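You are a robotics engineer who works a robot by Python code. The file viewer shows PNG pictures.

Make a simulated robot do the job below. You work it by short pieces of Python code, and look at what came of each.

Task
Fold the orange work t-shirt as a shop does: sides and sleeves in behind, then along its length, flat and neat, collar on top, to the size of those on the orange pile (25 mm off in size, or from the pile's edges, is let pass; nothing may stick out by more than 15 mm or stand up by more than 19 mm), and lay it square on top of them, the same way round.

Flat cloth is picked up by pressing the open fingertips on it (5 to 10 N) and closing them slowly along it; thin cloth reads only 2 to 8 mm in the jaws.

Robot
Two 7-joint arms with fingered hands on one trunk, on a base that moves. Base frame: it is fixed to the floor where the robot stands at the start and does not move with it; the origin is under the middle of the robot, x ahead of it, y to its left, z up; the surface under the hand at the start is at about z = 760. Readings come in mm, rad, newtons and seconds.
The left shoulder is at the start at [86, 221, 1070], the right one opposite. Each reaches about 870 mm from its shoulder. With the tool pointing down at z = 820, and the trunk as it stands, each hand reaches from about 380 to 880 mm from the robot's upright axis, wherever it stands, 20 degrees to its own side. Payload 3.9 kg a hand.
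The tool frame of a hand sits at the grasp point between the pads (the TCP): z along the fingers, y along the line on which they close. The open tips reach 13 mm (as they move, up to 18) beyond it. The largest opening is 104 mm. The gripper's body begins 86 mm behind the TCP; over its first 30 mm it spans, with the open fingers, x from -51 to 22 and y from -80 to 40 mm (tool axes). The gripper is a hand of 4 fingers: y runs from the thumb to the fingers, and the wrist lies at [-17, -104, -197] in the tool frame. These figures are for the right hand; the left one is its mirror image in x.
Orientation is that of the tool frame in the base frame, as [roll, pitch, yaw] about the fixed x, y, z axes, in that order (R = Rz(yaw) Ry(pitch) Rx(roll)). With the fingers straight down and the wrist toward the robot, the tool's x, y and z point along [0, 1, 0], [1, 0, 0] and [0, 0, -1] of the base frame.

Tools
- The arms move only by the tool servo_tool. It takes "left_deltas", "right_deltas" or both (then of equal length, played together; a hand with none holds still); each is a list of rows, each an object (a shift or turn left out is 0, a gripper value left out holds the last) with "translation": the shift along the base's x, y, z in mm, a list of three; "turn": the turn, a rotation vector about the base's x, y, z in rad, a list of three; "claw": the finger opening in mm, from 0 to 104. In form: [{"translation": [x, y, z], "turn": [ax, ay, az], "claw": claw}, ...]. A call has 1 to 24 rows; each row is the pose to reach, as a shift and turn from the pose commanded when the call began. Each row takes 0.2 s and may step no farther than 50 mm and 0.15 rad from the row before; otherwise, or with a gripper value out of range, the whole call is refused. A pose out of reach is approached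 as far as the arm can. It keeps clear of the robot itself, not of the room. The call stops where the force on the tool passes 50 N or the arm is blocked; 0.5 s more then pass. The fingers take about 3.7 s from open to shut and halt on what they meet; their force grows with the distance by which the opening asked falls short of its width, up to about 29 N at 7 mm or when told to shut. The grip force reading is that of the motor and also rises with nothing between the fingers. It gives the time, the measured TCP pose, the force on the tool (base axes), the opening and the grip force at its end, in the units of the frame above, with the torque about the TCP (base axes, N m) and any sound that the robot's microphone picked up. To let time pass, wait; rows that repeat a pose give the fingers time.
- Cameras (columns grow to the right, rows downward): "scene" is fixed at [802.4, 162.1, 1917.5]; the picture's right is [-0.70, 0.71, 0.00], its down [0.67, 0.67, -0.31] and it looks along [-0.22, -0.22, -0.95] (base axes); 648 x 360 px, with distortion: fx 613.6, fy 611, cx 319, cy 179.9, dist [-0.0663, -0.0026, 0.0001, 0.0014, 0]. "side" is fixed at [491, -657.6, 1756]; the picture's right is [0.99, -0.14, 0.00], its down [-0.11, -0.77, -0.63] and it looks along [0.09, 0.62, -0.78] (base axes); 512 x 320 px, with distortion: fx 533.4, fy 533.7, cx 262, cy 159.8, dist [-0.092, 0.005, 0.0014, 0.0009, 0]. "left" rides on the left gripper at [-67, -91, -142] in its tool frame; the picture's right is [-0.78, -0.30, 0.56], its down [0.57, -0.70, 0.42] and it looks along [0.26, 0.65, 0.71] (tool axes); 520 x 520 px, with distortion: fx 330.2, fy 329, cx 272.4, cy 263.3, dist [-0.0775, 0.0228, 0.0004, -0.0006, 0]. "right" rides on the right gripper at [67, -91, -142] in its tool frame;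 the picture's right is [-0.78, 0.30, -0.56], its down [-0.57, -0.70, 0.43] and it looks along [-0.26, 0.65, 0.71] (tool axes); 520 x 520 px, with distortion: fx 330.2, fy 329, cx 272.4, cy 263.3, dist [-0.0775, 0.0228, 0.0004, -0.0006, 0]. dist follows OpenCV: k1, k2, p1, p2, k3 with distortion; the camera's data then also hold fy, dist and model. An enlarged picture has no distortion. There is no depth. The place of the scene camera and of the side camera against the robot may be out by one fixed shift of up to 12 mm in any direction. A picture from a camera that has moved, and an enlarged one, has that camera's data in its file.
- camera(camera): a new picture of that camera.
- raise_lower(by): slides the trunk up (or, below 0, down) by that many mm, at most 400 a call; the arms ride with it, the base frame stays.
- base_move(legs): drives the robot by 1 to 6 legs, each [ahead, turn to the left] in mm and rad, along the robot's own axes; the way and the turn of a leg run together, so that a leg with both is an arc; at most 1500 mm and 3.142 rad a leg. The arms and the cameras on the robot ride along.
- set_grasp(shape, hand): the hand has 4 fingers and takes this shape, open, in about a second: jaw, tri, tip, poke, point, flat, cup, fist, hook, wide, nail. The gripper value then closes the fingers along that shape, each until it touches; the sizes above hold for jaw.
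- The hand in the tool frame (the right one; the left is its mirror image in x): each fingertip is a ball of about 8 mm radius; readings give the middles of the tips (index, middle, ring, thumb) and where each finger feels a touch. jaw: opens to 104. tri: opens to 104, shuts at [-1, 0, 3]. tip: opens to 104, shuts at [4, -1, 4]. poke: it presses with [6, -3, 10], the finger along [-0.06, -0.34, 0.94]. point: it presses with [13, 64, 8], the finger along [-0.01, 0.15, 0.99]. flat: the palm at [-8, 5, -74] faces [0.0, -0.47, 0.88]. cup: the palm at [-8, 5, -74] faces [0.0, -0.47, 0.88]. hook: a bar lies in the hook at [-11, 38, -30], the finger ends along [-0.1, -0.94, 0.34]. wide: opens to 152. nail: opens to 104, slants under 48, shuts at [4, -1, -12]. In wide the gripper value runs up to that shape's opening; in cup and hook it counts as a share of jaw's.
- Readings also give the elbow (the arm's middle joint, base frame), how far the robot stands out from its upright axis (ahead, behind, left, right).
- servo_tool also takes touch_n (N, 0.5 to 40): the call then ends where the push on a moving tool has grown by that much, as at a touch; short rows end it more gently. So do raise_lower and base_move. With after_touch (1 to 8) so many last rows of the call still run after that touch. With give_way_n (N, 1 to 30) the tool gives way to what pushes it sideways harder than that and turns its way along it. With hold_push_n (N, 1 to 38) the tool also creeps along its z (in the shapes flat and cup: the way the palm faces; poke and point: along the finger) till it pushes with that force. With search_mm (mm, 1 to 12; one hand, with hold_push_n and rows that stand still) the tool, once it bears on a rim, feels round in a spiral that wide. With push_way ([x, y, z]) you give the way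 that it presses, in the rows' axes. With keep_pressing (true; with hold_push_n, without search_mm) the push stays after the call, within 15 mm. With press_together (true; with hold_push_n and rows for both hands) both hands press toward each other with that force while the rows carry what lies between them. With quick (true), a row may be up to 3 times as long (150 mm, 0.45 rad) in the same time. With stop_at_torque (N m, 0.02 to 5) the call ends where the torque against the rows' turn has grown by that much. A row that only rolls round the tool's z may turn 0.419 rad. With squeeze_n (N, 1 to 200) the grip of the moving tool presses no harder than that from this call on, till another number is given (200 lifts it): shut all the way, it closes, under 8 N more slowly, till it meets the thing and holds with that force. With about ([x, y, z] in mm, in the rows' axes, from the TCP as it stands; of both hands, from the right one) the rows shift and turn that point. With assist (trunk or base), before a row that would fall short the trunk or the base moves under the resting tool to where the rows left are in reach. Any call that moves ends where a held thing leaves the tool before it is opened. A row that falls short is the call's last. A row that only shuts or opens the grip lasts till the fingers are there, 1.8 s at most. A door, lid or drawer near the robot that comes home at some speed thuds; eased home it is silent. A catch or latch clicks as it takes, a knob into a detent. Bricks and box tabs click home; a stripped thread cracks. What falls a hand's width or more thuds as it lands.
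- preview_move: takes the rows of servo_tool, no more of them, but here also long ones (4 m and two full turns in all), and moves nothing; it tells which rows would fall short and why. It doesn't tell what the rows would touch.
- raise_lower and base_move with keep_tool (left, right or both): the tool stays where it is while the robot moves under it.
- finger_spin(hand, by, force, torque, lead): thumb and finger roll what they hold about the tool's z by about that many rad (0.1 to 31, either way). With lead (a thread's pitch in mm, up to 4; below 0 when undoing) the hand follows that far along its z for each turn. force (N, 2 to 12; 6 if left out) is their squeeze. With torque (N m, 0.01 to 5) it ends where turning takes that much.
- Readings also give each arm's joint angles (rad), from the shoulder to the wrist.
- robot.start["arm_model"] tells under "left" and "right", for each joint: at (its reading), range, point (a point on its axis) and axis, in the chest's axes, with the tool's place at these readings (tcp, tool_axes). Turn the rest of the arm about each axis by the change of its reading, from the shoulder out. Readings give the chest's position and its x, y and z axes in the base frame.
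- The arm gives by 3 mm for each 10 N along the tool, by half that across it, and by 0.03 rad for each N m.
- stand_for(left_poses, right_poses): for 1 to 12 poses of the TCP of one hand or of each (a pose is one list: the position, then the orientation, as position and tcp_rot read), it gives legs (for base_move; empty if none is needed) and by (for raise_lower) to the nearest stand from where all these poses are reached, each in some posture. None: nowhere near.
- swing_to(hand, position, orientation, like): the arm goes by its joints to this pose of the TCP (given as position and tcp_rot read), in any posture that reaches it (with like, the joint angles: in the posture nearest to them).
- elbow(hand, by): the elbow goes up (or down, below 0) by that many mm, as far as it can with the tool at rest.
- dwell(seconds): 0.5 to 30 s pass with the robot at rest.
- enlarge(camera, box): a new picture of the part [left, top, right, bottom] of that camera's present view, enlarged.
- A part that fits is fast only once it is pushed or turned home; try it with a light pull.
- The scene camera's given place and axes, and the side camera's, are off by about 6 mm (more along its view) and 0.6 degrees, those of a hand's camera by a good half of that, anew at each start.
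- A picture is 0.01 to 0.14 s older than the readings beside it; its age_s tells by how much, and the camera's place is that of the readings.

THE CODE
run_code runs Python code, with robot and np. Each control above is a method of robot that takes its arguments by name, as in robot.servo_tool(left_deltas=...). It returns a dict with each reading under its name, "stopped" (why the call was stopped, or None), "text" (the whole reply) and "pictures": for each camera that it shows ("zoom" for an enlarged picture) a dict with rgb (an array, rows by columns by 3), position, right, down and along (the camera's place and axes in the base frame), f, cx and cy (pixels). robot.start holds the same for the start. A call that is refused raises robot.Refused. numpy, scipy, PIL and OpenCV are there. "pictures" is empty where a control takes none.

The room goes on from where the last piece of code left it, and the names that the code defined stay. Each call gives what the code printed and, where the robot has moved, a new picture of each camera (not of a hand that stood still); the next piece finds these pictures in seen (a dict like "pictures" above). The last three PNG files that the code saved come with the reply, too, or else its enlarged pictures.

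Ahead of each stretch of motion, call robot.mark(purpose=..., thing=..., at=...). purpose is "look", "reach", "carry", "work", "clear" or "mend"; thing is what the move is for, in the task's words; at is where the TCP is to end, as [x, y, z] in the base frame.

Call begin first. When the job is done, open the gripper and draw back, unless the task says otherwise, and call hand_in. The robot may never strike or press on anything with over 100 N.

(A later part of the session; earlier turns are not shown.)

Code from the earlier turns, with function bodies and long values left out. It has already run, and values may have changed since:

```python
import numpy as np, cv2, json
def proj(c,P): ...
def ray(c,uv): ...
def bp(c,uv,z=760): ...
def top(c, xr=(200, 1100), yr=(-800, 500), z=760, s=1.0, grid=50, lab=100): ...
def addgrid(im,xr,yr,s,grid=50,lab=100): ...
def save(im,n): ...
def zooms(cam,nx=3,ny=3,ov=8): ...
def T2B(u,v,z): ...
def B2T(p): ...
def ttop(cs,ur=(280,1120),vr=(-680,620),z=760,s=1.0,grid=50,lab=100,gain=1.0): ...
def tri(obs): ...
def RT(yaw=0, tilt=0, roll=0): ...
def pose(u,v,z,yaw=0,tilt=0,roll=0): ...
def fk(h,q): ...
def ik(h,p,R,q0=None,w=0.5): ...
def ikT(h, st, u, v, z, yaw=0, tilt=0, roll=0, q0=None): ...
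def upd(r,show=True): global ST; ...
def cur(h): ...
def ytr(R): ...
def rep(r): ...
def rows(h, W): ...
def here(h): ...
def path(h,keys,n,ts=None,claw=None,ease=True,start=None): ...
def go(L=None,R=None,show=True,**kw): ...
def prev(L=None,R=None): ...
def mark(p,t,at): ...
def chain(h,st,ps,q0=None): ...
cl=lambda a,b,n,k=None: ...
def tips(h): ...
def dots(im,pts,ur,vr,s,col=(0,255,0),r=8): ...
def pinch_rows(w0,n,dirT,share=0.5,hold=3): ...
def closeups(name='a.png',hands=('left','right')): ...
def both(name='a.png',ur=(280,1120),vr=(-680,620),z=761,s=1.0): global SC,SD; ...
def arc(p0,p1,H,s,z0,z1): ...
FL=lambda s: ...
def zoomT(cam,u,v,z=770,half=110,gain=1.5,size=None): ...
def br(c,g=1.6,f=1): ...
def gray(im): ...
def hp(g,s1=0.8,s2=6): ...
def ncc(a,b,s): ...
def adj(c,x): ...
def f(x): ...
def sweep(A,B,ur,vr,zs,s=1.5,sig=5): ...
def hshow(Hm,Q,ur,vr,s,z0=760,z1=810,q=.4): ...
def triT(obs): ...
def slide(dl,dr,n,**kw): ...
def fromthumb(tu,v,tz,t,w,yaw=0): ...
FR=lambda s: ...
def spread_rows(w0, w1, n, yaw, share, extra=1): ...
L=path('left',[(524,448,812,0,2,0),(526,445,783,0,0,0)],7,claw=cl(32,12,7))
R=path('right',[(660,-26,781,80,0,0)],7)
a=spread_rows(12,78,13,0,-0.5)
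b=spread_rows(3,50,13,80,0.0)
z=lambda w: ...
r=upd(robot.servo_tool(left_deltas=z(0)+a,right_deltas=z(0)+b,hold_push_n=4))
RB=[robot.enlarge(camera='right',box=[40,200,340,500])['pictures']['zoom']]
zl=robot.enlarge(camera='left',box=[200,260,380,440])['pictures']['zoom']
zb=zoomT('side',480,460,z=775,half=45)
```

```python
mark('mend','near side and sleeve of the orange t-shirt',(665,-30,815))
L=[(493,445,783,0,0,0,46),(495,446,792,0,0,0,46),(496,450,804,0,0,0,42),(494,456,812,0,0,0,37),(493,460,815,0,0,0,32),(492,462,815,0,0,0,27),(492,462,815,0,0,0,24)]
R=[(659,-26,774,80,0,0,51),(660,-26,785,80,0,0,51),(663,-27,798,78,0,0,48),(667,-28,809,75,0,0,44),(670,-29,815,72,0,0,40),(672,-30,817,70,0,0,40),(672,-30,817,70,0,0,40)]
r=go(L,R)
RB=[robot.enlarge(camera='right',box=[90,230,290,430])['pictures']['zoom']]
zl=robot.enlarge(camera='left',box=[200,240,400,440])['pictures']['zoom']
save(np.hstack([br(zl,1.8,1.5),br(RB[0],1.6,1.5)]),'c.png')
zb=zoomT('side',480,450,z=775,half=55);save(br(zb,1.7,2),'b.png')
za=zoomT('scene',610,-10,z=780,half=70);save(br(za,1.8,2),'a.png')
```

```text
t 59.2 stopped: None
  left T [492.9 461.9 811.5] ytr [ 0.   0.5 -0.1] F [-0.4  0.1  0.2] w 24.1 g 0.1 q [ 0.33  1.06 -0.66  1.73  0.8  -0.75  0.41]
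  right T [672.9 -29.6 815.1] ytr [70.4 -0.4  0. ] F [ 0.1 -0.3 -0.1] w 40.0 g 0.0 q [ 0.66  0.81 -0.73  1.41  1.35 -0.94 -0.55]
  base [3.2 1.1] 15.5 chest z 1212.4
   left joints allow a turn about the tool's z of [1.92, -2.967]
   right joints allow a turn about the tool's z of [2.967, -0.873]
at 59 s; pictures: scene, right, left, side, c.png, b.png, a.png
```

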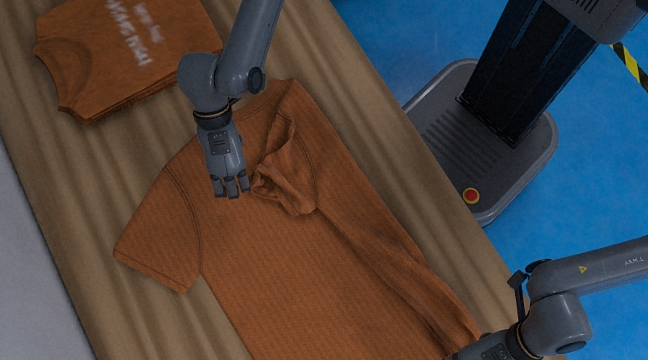

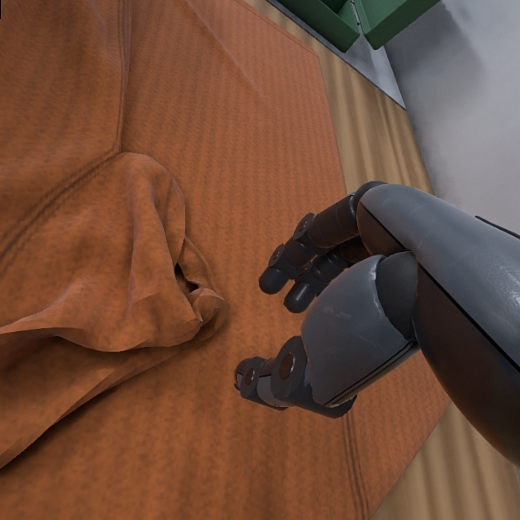

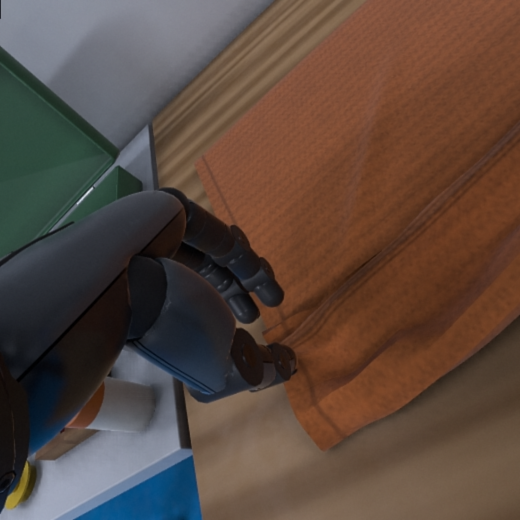

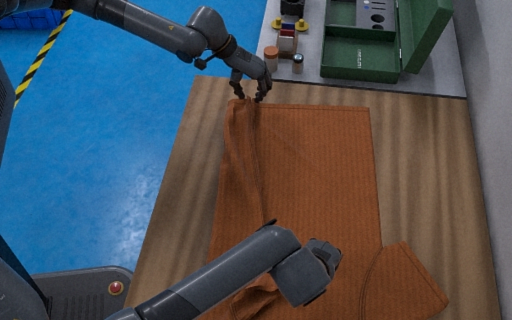

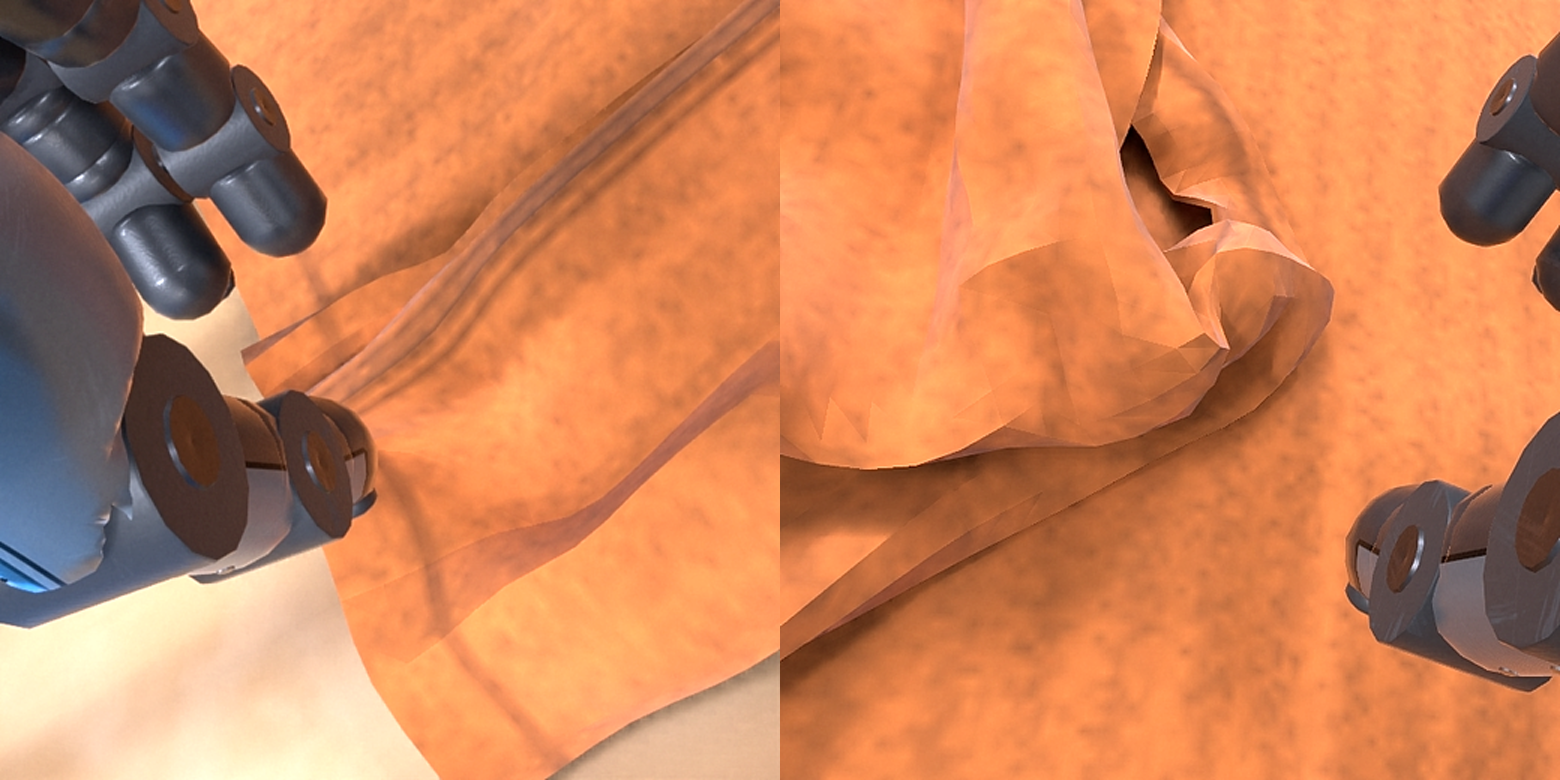

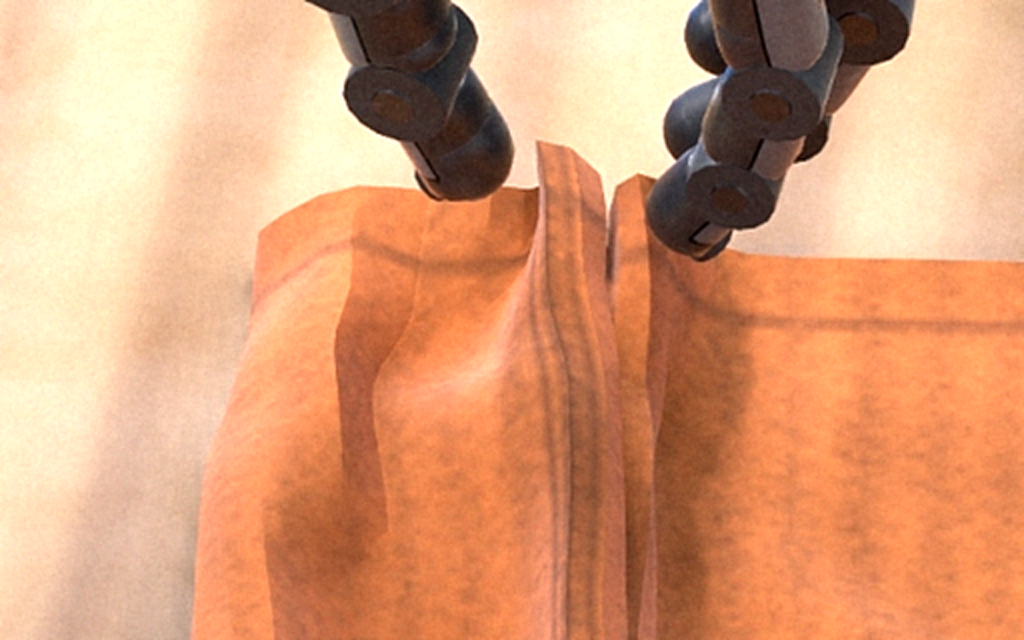

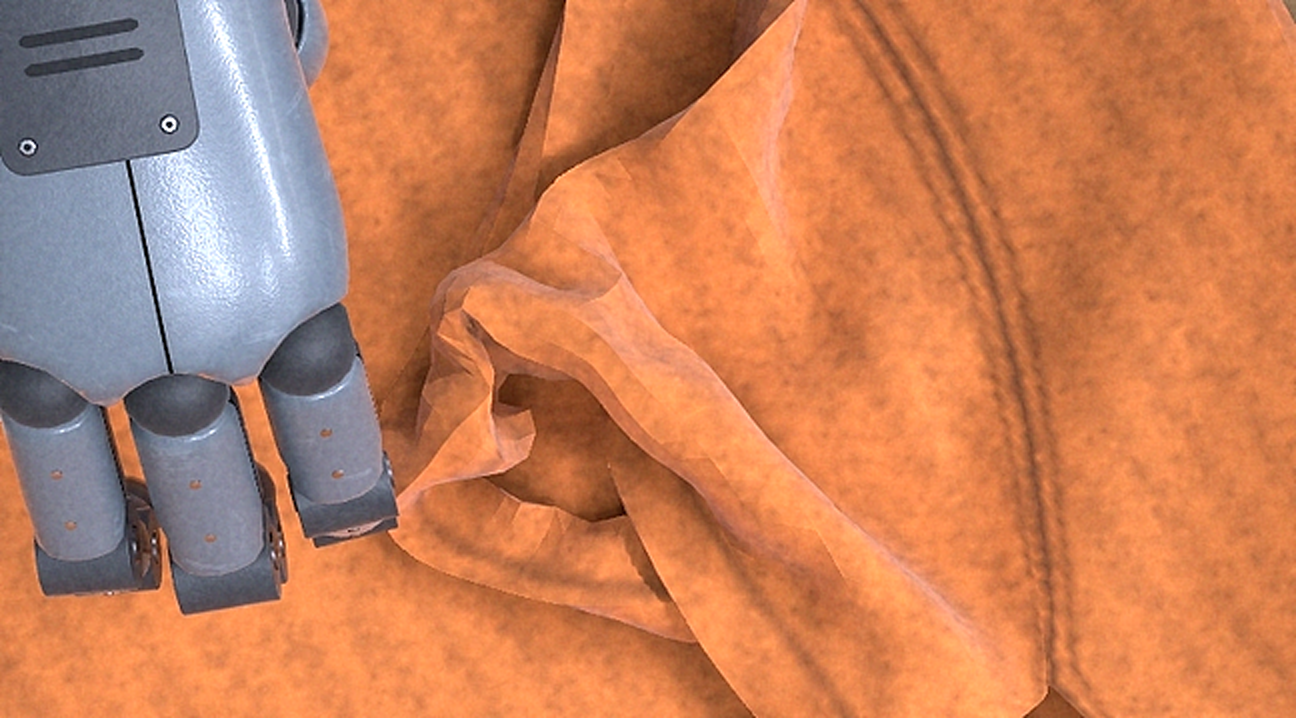

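```python
def bpT(c,uv,z): return np.round(B2T(bp(c,uv,z))[0],1)
def raysT(c,uv,zs=(770,780,790,800)): return [tuple(bpT(c,uv,z)) for z in zs]
c=RB[0];R_=lambda x,y:((x-780)/1.5,y/1.5)
for n,pa,pb in [('tip',(533,440),(1168,250)),('outer',(395,520),(1333,290)),('notch',(465,310),(1227,348)),('cuffx',(672,605),(1162,20)),('peak',(618,285),(962,292))]:
    print(n,triT([(za,np.array(pa)/2),(c,R_(*pb))]))
# flat-cloth offset between right camera and scene
for (u,v) in [(690,70),(600,130),(700,-70)]:
    ur,vr=(u-30,u+30),(v-30,v+30);cR=zooms('right',2,2)
    best=[]
    for z in (754,756,758,760,762,764):
        a=hp(gray(ttop([zoomT('scene',u,v,half=70)],ur,vr,762,2,grid=0)),1.2,8);b=hp(gray(ttop(cR,(ur[0]-15,ur[1]+15),(vr[0]-15,vr[1]+15),z,2,grid=0)),1.2,8)
        m=cv2.matchTemplate(b,a,cv2.TM_CCOEFF_NORMED);i=np.unravel_index(m.argmax(),m.shape);best.append((round(float(m.max()),2),z,15-i[0]/2,15-i[1]/2))
    print(u,v,best)
print('left: hem corner of seam',raysT(zb,(548/2,146/2)),'ripple',raysT(zb,(638/2,178/2)),'fold corner',raysT(zb,(262/2,232/2)))
print('left cam ripple corner',raysT(zl,(243/1.5,355/1.5)),'seam',raysT(zl,(400/1.5,335/1.5)))
print('tri ripple corner',triT([(zb,(638/2,178/2)),(zl,(243/1.5,355/1.5))]))
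print(tips('left'))
for t in tips('left'): print(proj(zb,T2B(*t))*2, proj(zl,T2B(*t))*1.5)
```

```text
tip (array([635.9,  -7.8, 777.6]), [array([ 6.5, -0.3]), array([8.6, 6.4])])
outer (array([666.8,  -6.6, 775.8]), [array([8. , 0.8]), array([9.1, 8. ])])
notch (array([637.9, -30.4, 801.3]), [array([3.2, 0.2]), array([4.5, 3.8])])
cuffx (array([628.1,  35.1, 776.7]), [array([ 6.6, -1.2]), array([8.4, 5.8])])
peak (array([606.4, -25.5, 785.4]), [array([ 6.8, -1.2]), array([11.8,  6.9])])
690 70 [(0.25, 754, np.float64(-15.0), np.float64(15.0)), (0.22, 756, np.float64(-4.0), np.float64(8.0)), (0.2, 758, np.float64(-5.0), np.float64(6.0)), (0.19, 760, np.float64(-6.0), np.float64(4.5)), (0.17, 762, np.float64(-6.5), np.float64(2.5)), (0.17, 764, np.float64(-7.5), np.float64(1.0))]
600 130 [(0.76, 754, np.float64(-3.0), np.float64(9.0)), (0.73, 756, np.float64(-3.5), np.float64(7.0)), (0.69, 758, np.float64(-3.5), np.float64(4.5)), (0.64, 760, np.float64(-3.5), np.float64(2.5)), (0.58, 762, np.float64(-3.5), np.float64(0.0)), (0.53, 764, np.float64(-4.5), np.float64(9.0))]
700 -70 [(0.26, 754, np.float64(-2.0), np.float64(6.0)), (0.26, 756, np.float64(-3.0), np.float64(5.5)), (0.26, 758, np.float64(-4.0), np.float64(5.0)), (0.26, 760, np.float64(-5.0), np.float64(4.5)), (0.26, 762, np.float64(-6.0), np.float64(4.0)), (0.26, 764, np.float64(-7.0), np.float64(4.0))]
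left: hem corner of seam [(np.float64(477.9), np.float64(499.0), np.float64(770.0)), (np.float64(479.6), np.float64(488.8), np.float64(780.0)), (np.float64(481.3), np.float64(478.6), np.float64(790.0)), (np.float64(483.0), np.float64(468.4), np.float64(800.0))] ripple [(np.float64(494.9), np.float64(493.0), np.float64(770.0)), (np.float64(496.4), np.float64(482.9), np.float64(780.0)), (np.float64(498.0), np.float64(472.8), np.float64(790.0)), (np.float64(499.5), np.float64(462.7), np.float64(800.0))] fold corner [(np.float64(431.0), np.float64(471.1), np.float64(770.0)), (np.float64(433.2), np.float64(461.2), np.float64(780.0)), (np.float64(435.4), np.float64(451.3), np.float64(790.0)), (np.float64(437.6), np.float64(441.4), np.float64(800.0))]
left cam ripple corner [(np.float64(521.0), np.float64(490.4), np.float64(770.0)), (np.float64(514.5), np.float64(485.2), np.float64(780.0)), (np.float64(507.9), np.float64(480.0), np.float64(790.0)), (np.float64(501.4), np.float64(474.8), np.float64(800.0))] seam [(np.float64(506.6), np.float64(460.1), np.float64(770.0)), (np.float64(500.8), np.float64(456.5), np.float64(780.0)), (np.float64(495.1), np.float64(453.0), np.float64(790.0)), (np.float64(489.3), np.float64(449.4), np.float64(800.0))]
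tri ripple corner (array([500.3, 472.4, 796.1]), [array([  6.3, -11.2]), array([18.5,  3.1])])
[[512.21584733 452.42581162 807.48499928]
 [513.60650297 473.32712688 807.95520939]
 [512.76833439 492.93467383 811.80898362]
 [472.29948758 462.31916433 808.92228727]]
[702.98995204 195.23501232] [307.79469742 207.34940569]
[727.24681303 108.98392496] [200.04249769 271.55533231]
[737.28893805  13.92022989] [ 93.46907272 333.03998987]
[479.73884278 127.69448046] [335.13063177 470.70307648]
at 59 s; pictures: 371_zoom.png, 372_zoom.png, 373_zoom.png
```

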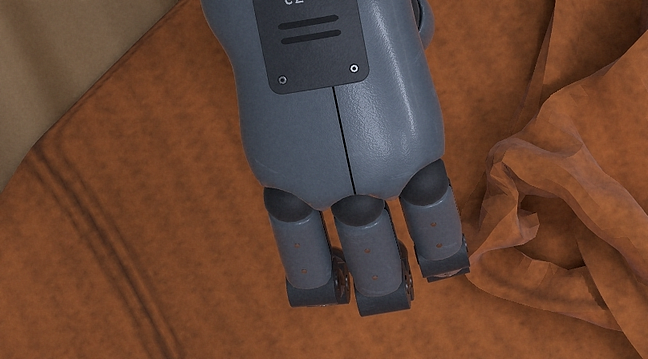

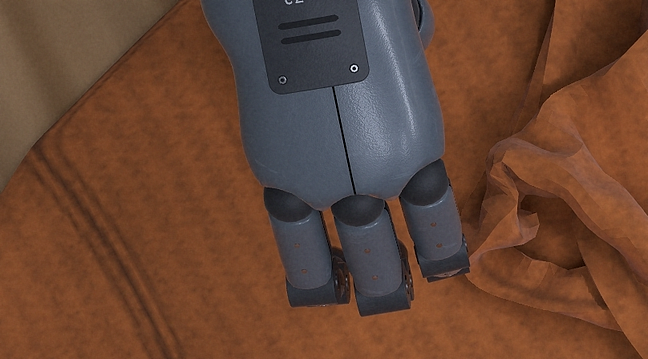

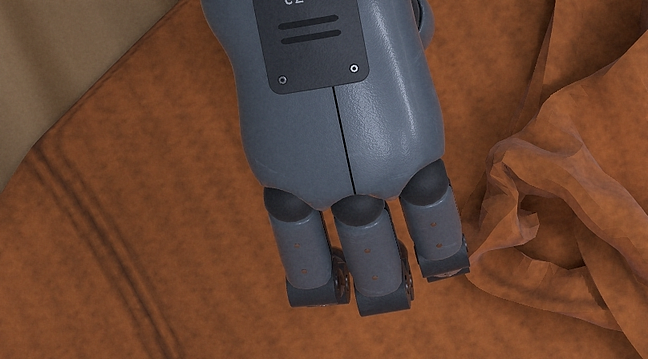

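```python
za2=adj(za,np.r_[T2B(-3.5,7,-5),0,0,0])
for n,pa,pb in [('tip',(533,440),(1168,250)),('tip2',(497,420),(1228,224)),('outer',(395,520),(1333,290)),('notch',(465,310),(1227,348)),('cuffx',(672,605),(1162,20)),('peak',(618,285),(962,292)),('bump',(470,270),(1185,415))]:
    print(n,triT([(za2,np.array(pa)/2),(c,R_(*pb))]))
ur,vr=(570,700),(-80,60)
Hm,Q=sweep([za2],[c],ur,vr,np.arange(752,806,1.),s=4,sig=9)
save(np.hstack([ttop([za2],ur,vr,780,4,grid=10,lab=20,gain=1.8),ttop([c],ur,vr,780,4,grid=10,lab=20,gain=1.6),hshow(Hm,Q,ur,vr,4,z0=755,z1=800,q=.3)]),'a.png')
```

```text
tip (array([635.1,  -3. , 770.3]), [array([-1.8,  0.1]), array([-2.4, -1.7])])
tip2 (array([639.7,  -4.2, 786.9]), [array([ 0.7, -0. ]), array([0.9, 0.7])])
outer (array([666.2,  -2. , 770. ]), [array([-1.3, -0.1]), array([-1.5, -1.2])])
notch (array([637.3, -26.1, 794.5]), [array([-6.1, -0.4]), array([-8.3, -7. ])])
cuffx (array([627.1,  40.7, 770. ]), [array([-0.6,  0.1]), array([-0.7, -0.5])])
peak (array([605.1, -20.9, 776.1]), [array([-0.3,  0. ]), array([-0.5, -0.3])])
bump (array([633.1, -35. , 790.4]), [array([-8.8, -0.7]), array([-12.4, -10.5])])
at 59 s; pictures: a.png
```

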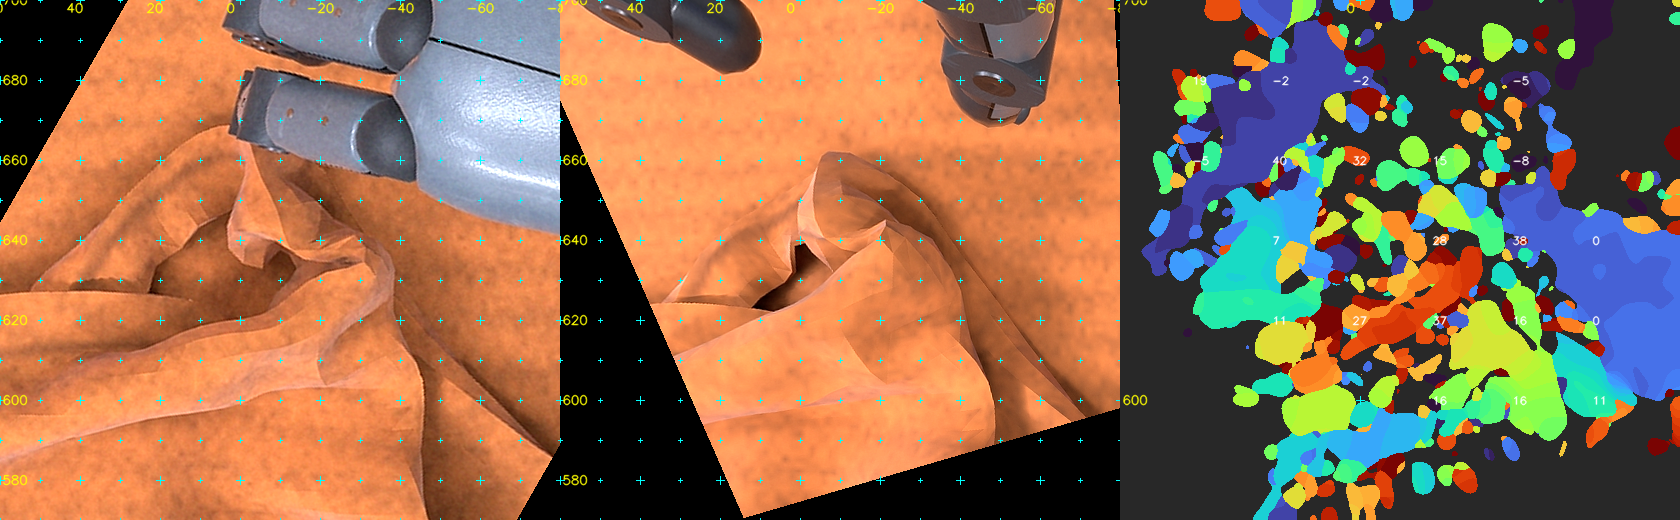

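```python
mark('mend','sleeve tip and side seam of the orange t-shirt',(644,-5,780))
n=9
L=path('left',[(487,466,806,0,0,0),(487,467,788,0,0,0)],n,claw=cl(24,15,n))
R=path('right',[(647,-7,812,103,0,0),(644,-5,781,105,0,0)],n,claw=cl(40,25,n))
r=go(L,R)
RB=[robot.enlarge(camera='right',box=[170,240,350,420])['pictures']['zoom']]
zl=robot.enlarge(camera='left',box=[200,240,380,420])['pictures']['zoom']
save(np.hstack([br(zl,1.8,1.5),br(RB[0],1.6,1.5)]),'c.png')
zb=zoomT('side',480,455,z=775,half=45);save(br(zb,1.7,2),'b.png')
```

```text
t 61.5 stopped: None
  left T [487.5 467.4 788.1] ytr [0.  0.1 0.1] F [-0.1  0.2  0.5] w 12.6 g 0.1 q [ 0.31  1.04 -0.68  1.68  0.79 -0.71  0.39]
  right T [643.5  -5.6 780.5] ytr [ 1.048e+02 -1.000e-01  1.000e-01] F [ 0.3 -0.4  0.2] w 24.8 g 0.0 q [ 0.79  0.62 -0.74  1.07  1.6  -1.24 -1.29]
  base [3.2 1.1] 15.5 chest z 1212.4
   left joints allow a turn about the tool's z of [1.745, -2.793]
   right joints allow a turn about the tool's z of [3.665, -0.349]
at 61 s; pictures: scene, right, left, side, c.png, b.png
```

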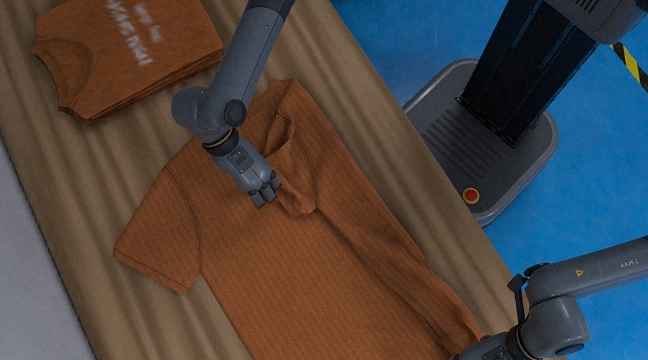

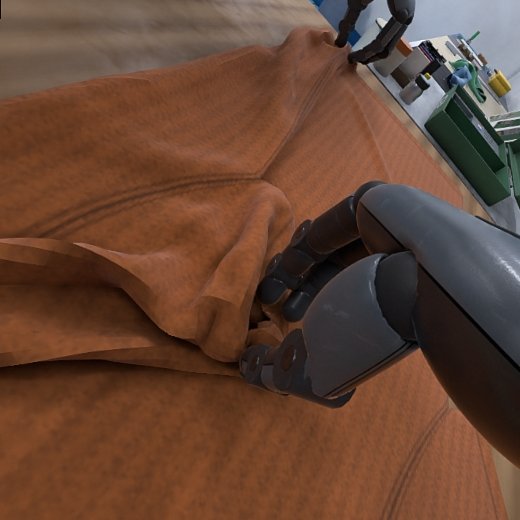

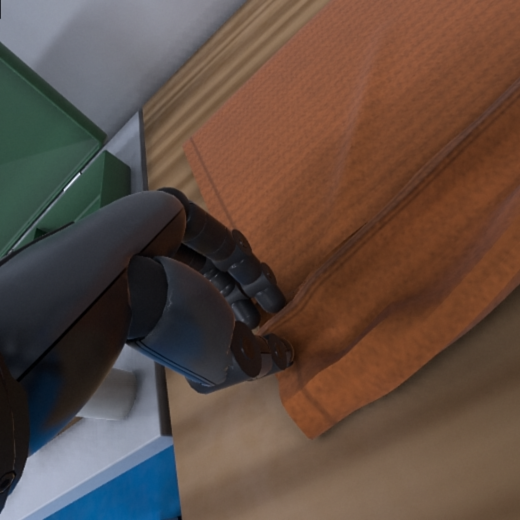

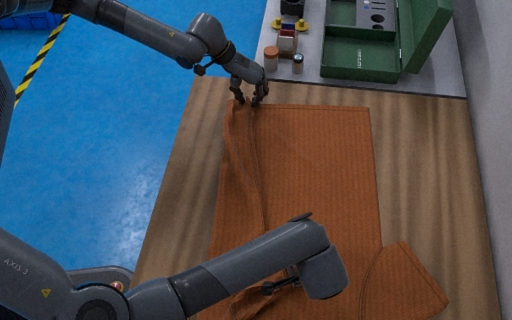

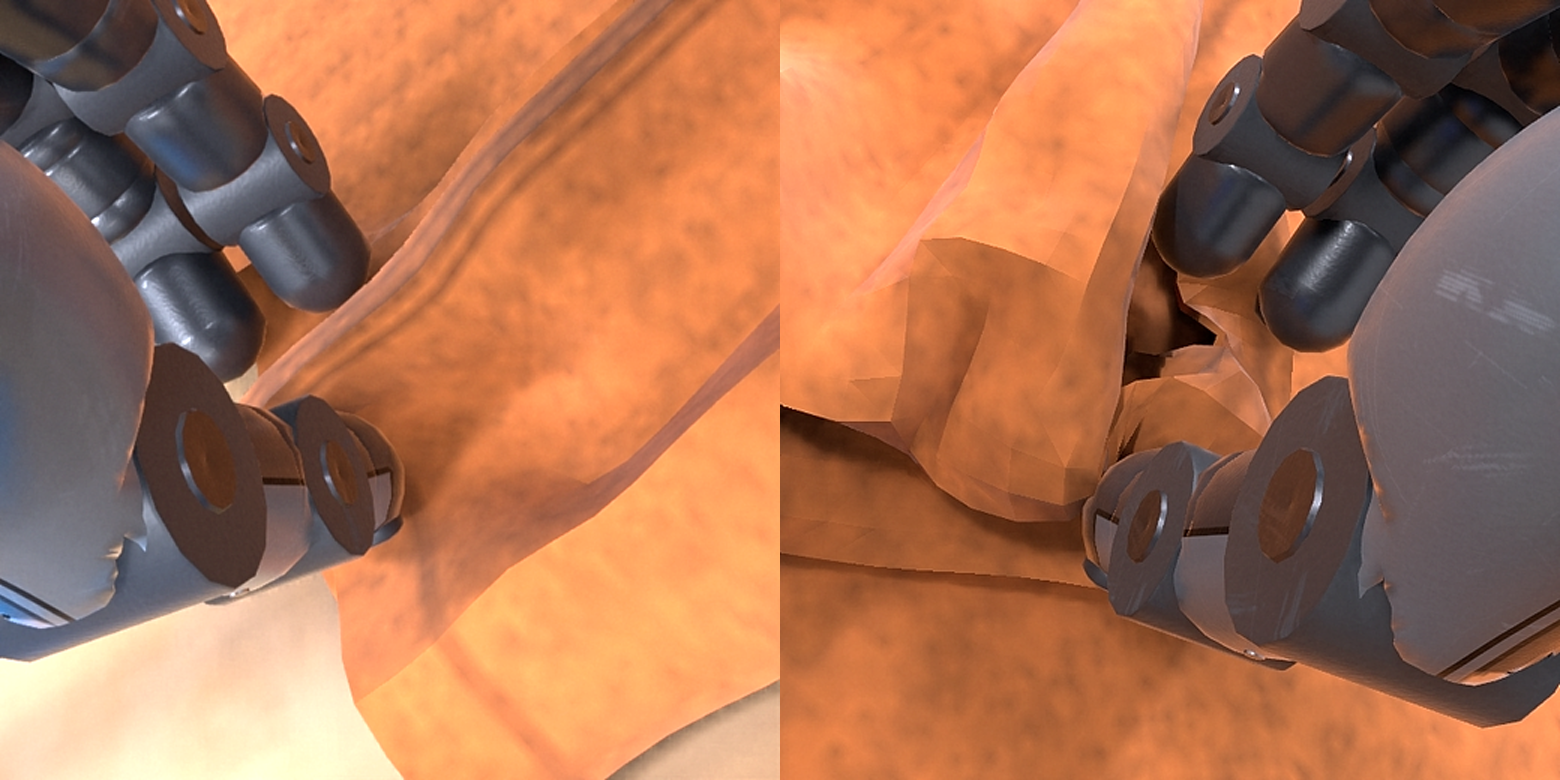

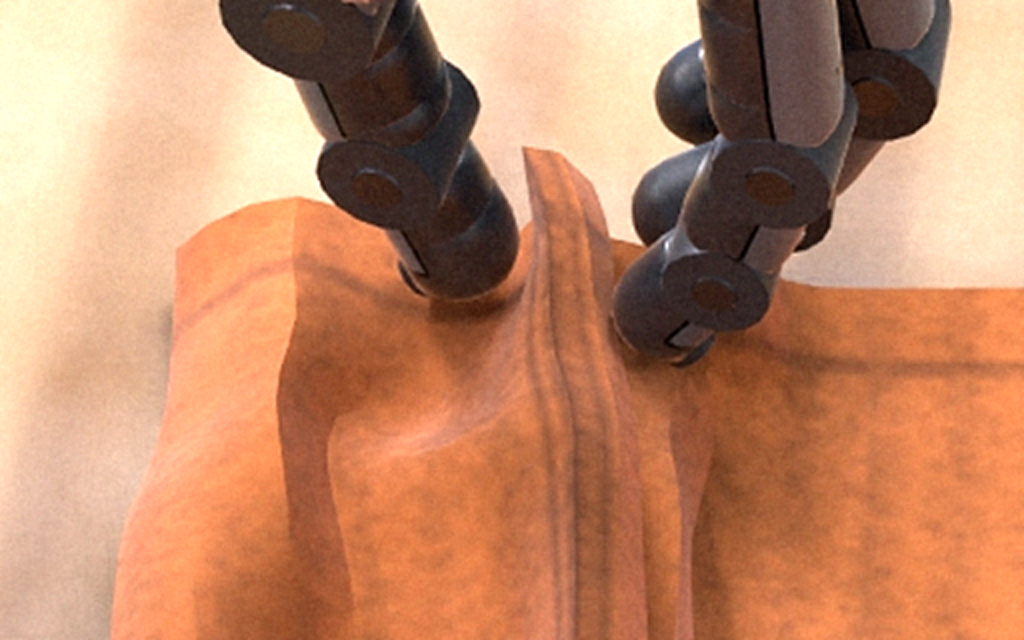

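```python
mark('mend','sleeve tip and side seam of the orange t-shirt',(690,-25,795))
L=[(487,466,787,0,0,0,10),(487,465,786,0,0,0,5)]+[(487,464,786,0,0,0,0)]*5
R=[(644,-5,778,105,0,0,20),(644,-5,776,105,0,0,15),(644,-5,776,105,0,0,10),(644,-5,776,105,0,0,5)]+[(644,-5,776,105,0,0,0)]*3
go(L,R)
L=path('left',[(486,468,805,0,0,0),(482,472,822,0,0,0)],10)
R=path('right',[(655,-9,800,95,0,0),(688,-24,803,62,0,0)],10)
r=go(L,R)
RB=[robot.enlarge(camera='right',box=[20,160,340,480])['pictures']['zoom']]
zl=robot.enlarge(camera='left',box=[200,200,500,500])['pictures']['zoom']
save(np.hstack([br(zl,1.7,1.5),br(RB[0],1.5,1.5)]),'c.png')
both(ur=(380,760),vr=(-260,540),s=1.7)
```

```text
t 63.5 stopped: None
  left T [486.8 464.1 786.1] ytr [0.  0.  0.1] F [-0.7  0.   0.2] w 3.6 g 28.7 q [ 0.31  1.03 -0.68  1.68  0.77 -0.71  0.4 ]
  right T [644.6  -4.6 776.2] ytr [ 1.052e+02  1.000e-01 -2.000e-01] F [ 0.  -0.5  0.5] w 6.5 g 29.0 q [ 0.8   0.61 -0.74  1.05  1.6  -1.23 -1.32]
  base [3.2 1.1] 15.5 chest z 1212.4
   left_mean force [-0.4, 0.34, 0.18]
   right_mean force [-0.08, -0.49, 0.48]
   left joints allow a turn about the tool's z of [1.745, -2.793]
   right joints allow a turn about the tool's z of [3.491, -0.349]
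t 66.0 stopped: None
  left T [481.5 471.4 822.1] ytr [ 0.  -0.2 -0.3] F [-0.3 -0.2 -0.2] w 2.9 g 29.1 q [ 0.31  1.12 -0.64  1.76  0.86 -0.76  0.39]
  right T [687.5 -23.2 803.5] ytr [61.9  0.4  0. ] F [-0.3  0.  -0.1] w 2.9 g 29.3 q [ 0.66  0.77 -0.75  1.37  1.23 -0.86 -0.38]
  base [3.2 1.1] 15.5 chest z 1212.8
   left joints allow a turn about the tool's z of [1.92, -2.094]
   right joints allow a turn about the tool's z of [2.618, -0.698]
at 66 s; pictures: scene, right, left, side, c.png, a.png, b.png
```

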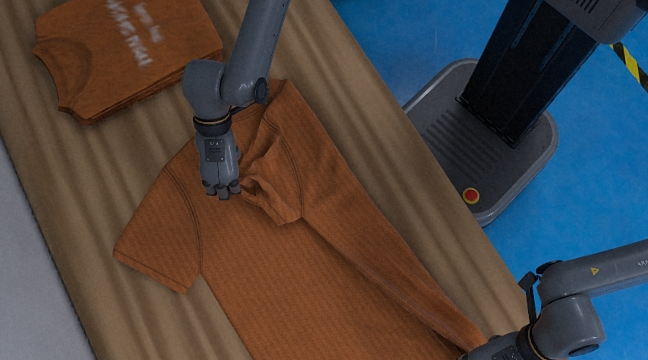

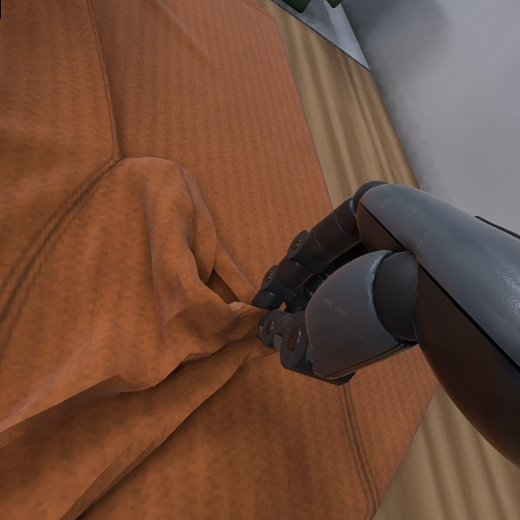

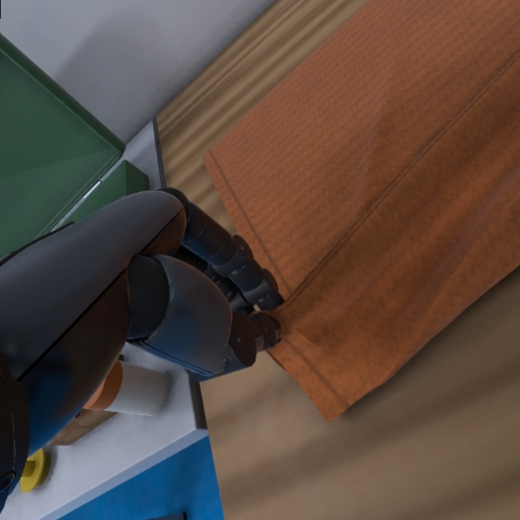

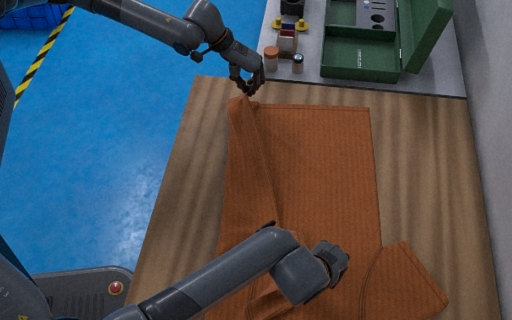

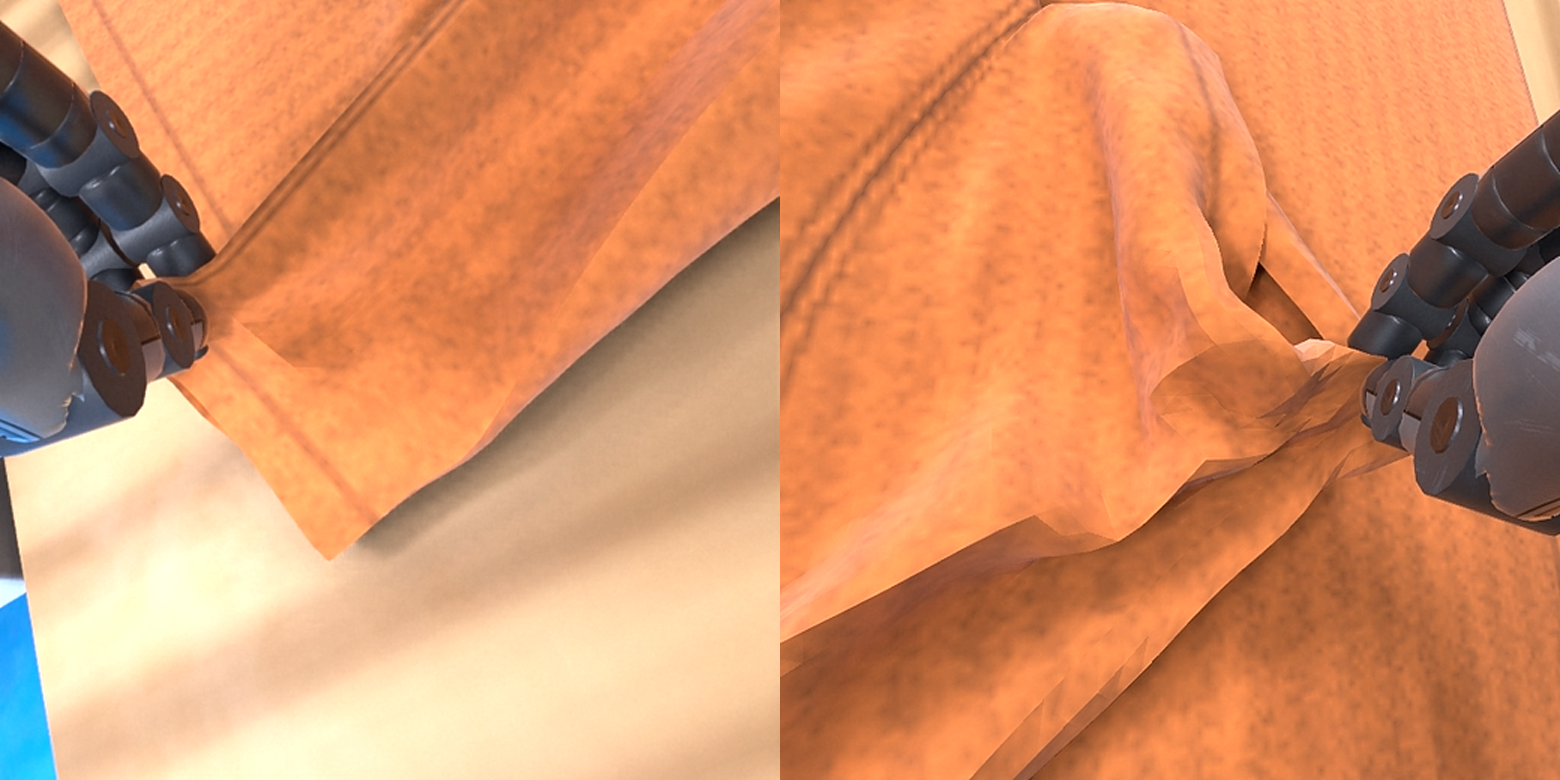

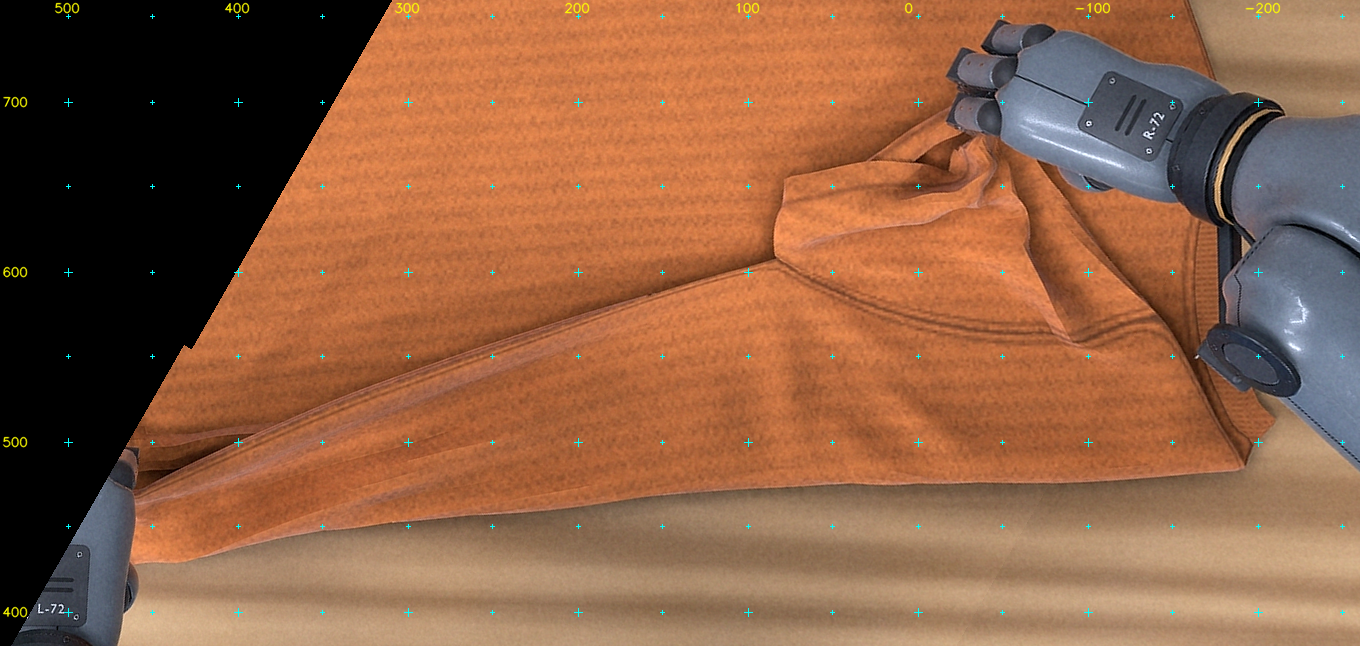

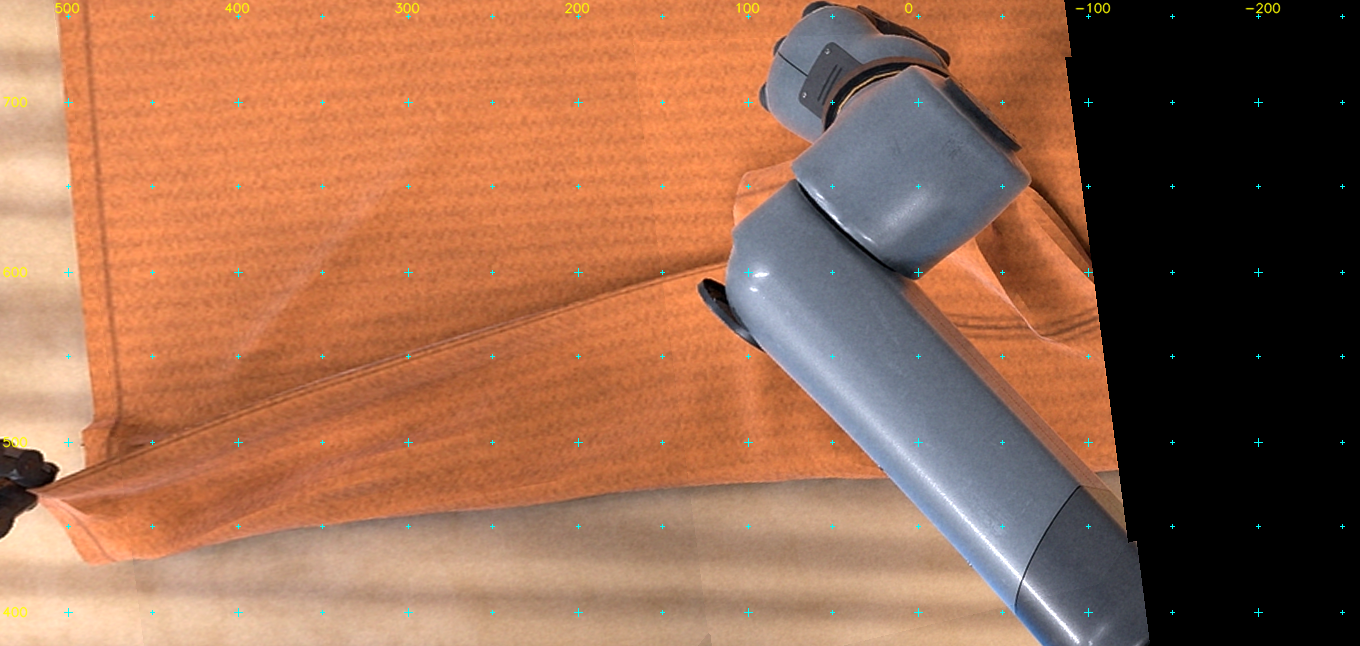

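```python
n=22
Lk=[(455,472,850,0,0,0),(400,472,852,0,5,0),(322,472,805,0,15,0)]
Rk=[(625,-24,900,62,0,0),(490,-25,968,60,-5,0),(402,-25,942,60,-5,0)]
L=path('left',Lk,n,ts=[.35,.68,1]);R=path('right',Rk,n,ts=[.35,.72,1])
prev(L,R)
st=(3,1,15.5,1212)
for o in chain('right',st,[k for k in Rk]+[(500,-25,920,90,0,0),(625,-25,785,125,0,0)]): print(round(o[0]),round(o[1],2),np.round(o[2],2))
```

```text
every row is in reach
left fingertips at the last pose, as now bent (base frame): [[444.0, 360.0, 804.0], [448.0, 379.0, 804.0], [448.0, 398.0, 806.0], [434.0, 372.0, 804.0]]
right fingertips at the last pose, as now bent (base frame): [[383.0, -118.0, 937.0], [394.0, -134.0, 938.0], [405.0, -150.0, 941.0], [381.0, -132.0, 943.0]]
0 0.66 [ 0.54  1.   -0.64  1.86  1.17 -1.   -0.09]
0 0.12 [ 0.35  1.15 -0.46  2.4   1.08 -1.24  0.29]
7 0.05 [-0.15 -0.35 -0.31  2.46 -0.07 -1.96 -0.67]
0 0.05 [ 0.2   0.08  0.01  2.12  0.76 -1.96 -0.83]
0 0.26 [ 0.71  0.27 -0.11  0.97  0.99 -1.75 -1.7 ]
at 66 s; pictures: scene, side
```

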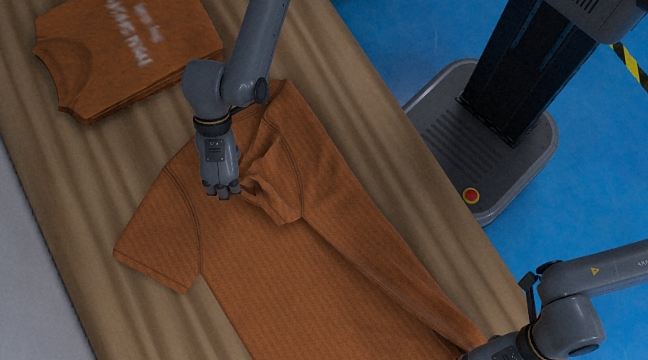

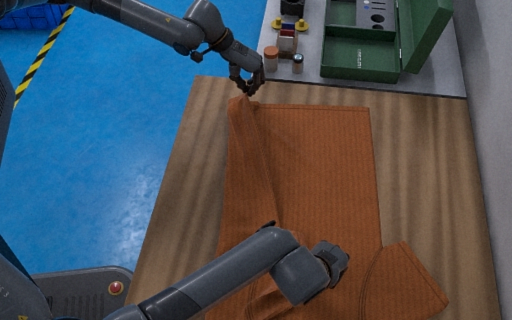

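```python
mark('mend','near side and sleeve of the orange t-shirt',(406,-25,942))
Rk=[(625,-24,900,62,0,0),(490,-25,968,62,-5,0),(406,-25,942,62,-8,0)]
L=path('left',Lk,n,ts=[.35,.68,1]);R=path('right',Rk,n,ts=[.35,.72,1])
r=go(L,R)
both(ur=(280,880),vr=(-260,540),s=1.6)
za=zoomT('scene',420,0,z=860,half=130);save(br(za,1.8,2),'c.png')
```

```text
t 71.5 stopped: None
  left T [322.  472.3 804.5] ytr [ 0.  14.8  0.2] F [-0.6 -0.5  0.5] w 2.9 g 28.7 q [-0.58  1.14 -0.18  2.08  0.4  -0.26  0.53]
  right T [405.8 -25.9 941.7] ytr [62.1 -8.4  0.3] F [ 0.3 -0.6 -0.3] w 2.9 g 29.0 q [-0.03  0.2  -0.33  2.51  0.41 -1.91 -0.2 ]
  base [3.2 1.1] 15.5 chest z 1212.0
   left joints allow a turn about the tool's z of [5.061, -2.094]
   right joints allow a turn about the tool's z of [1.396, -3.84]
at 72 s; pictures: scene, right, left, side, a.png, b.png, c.png
```

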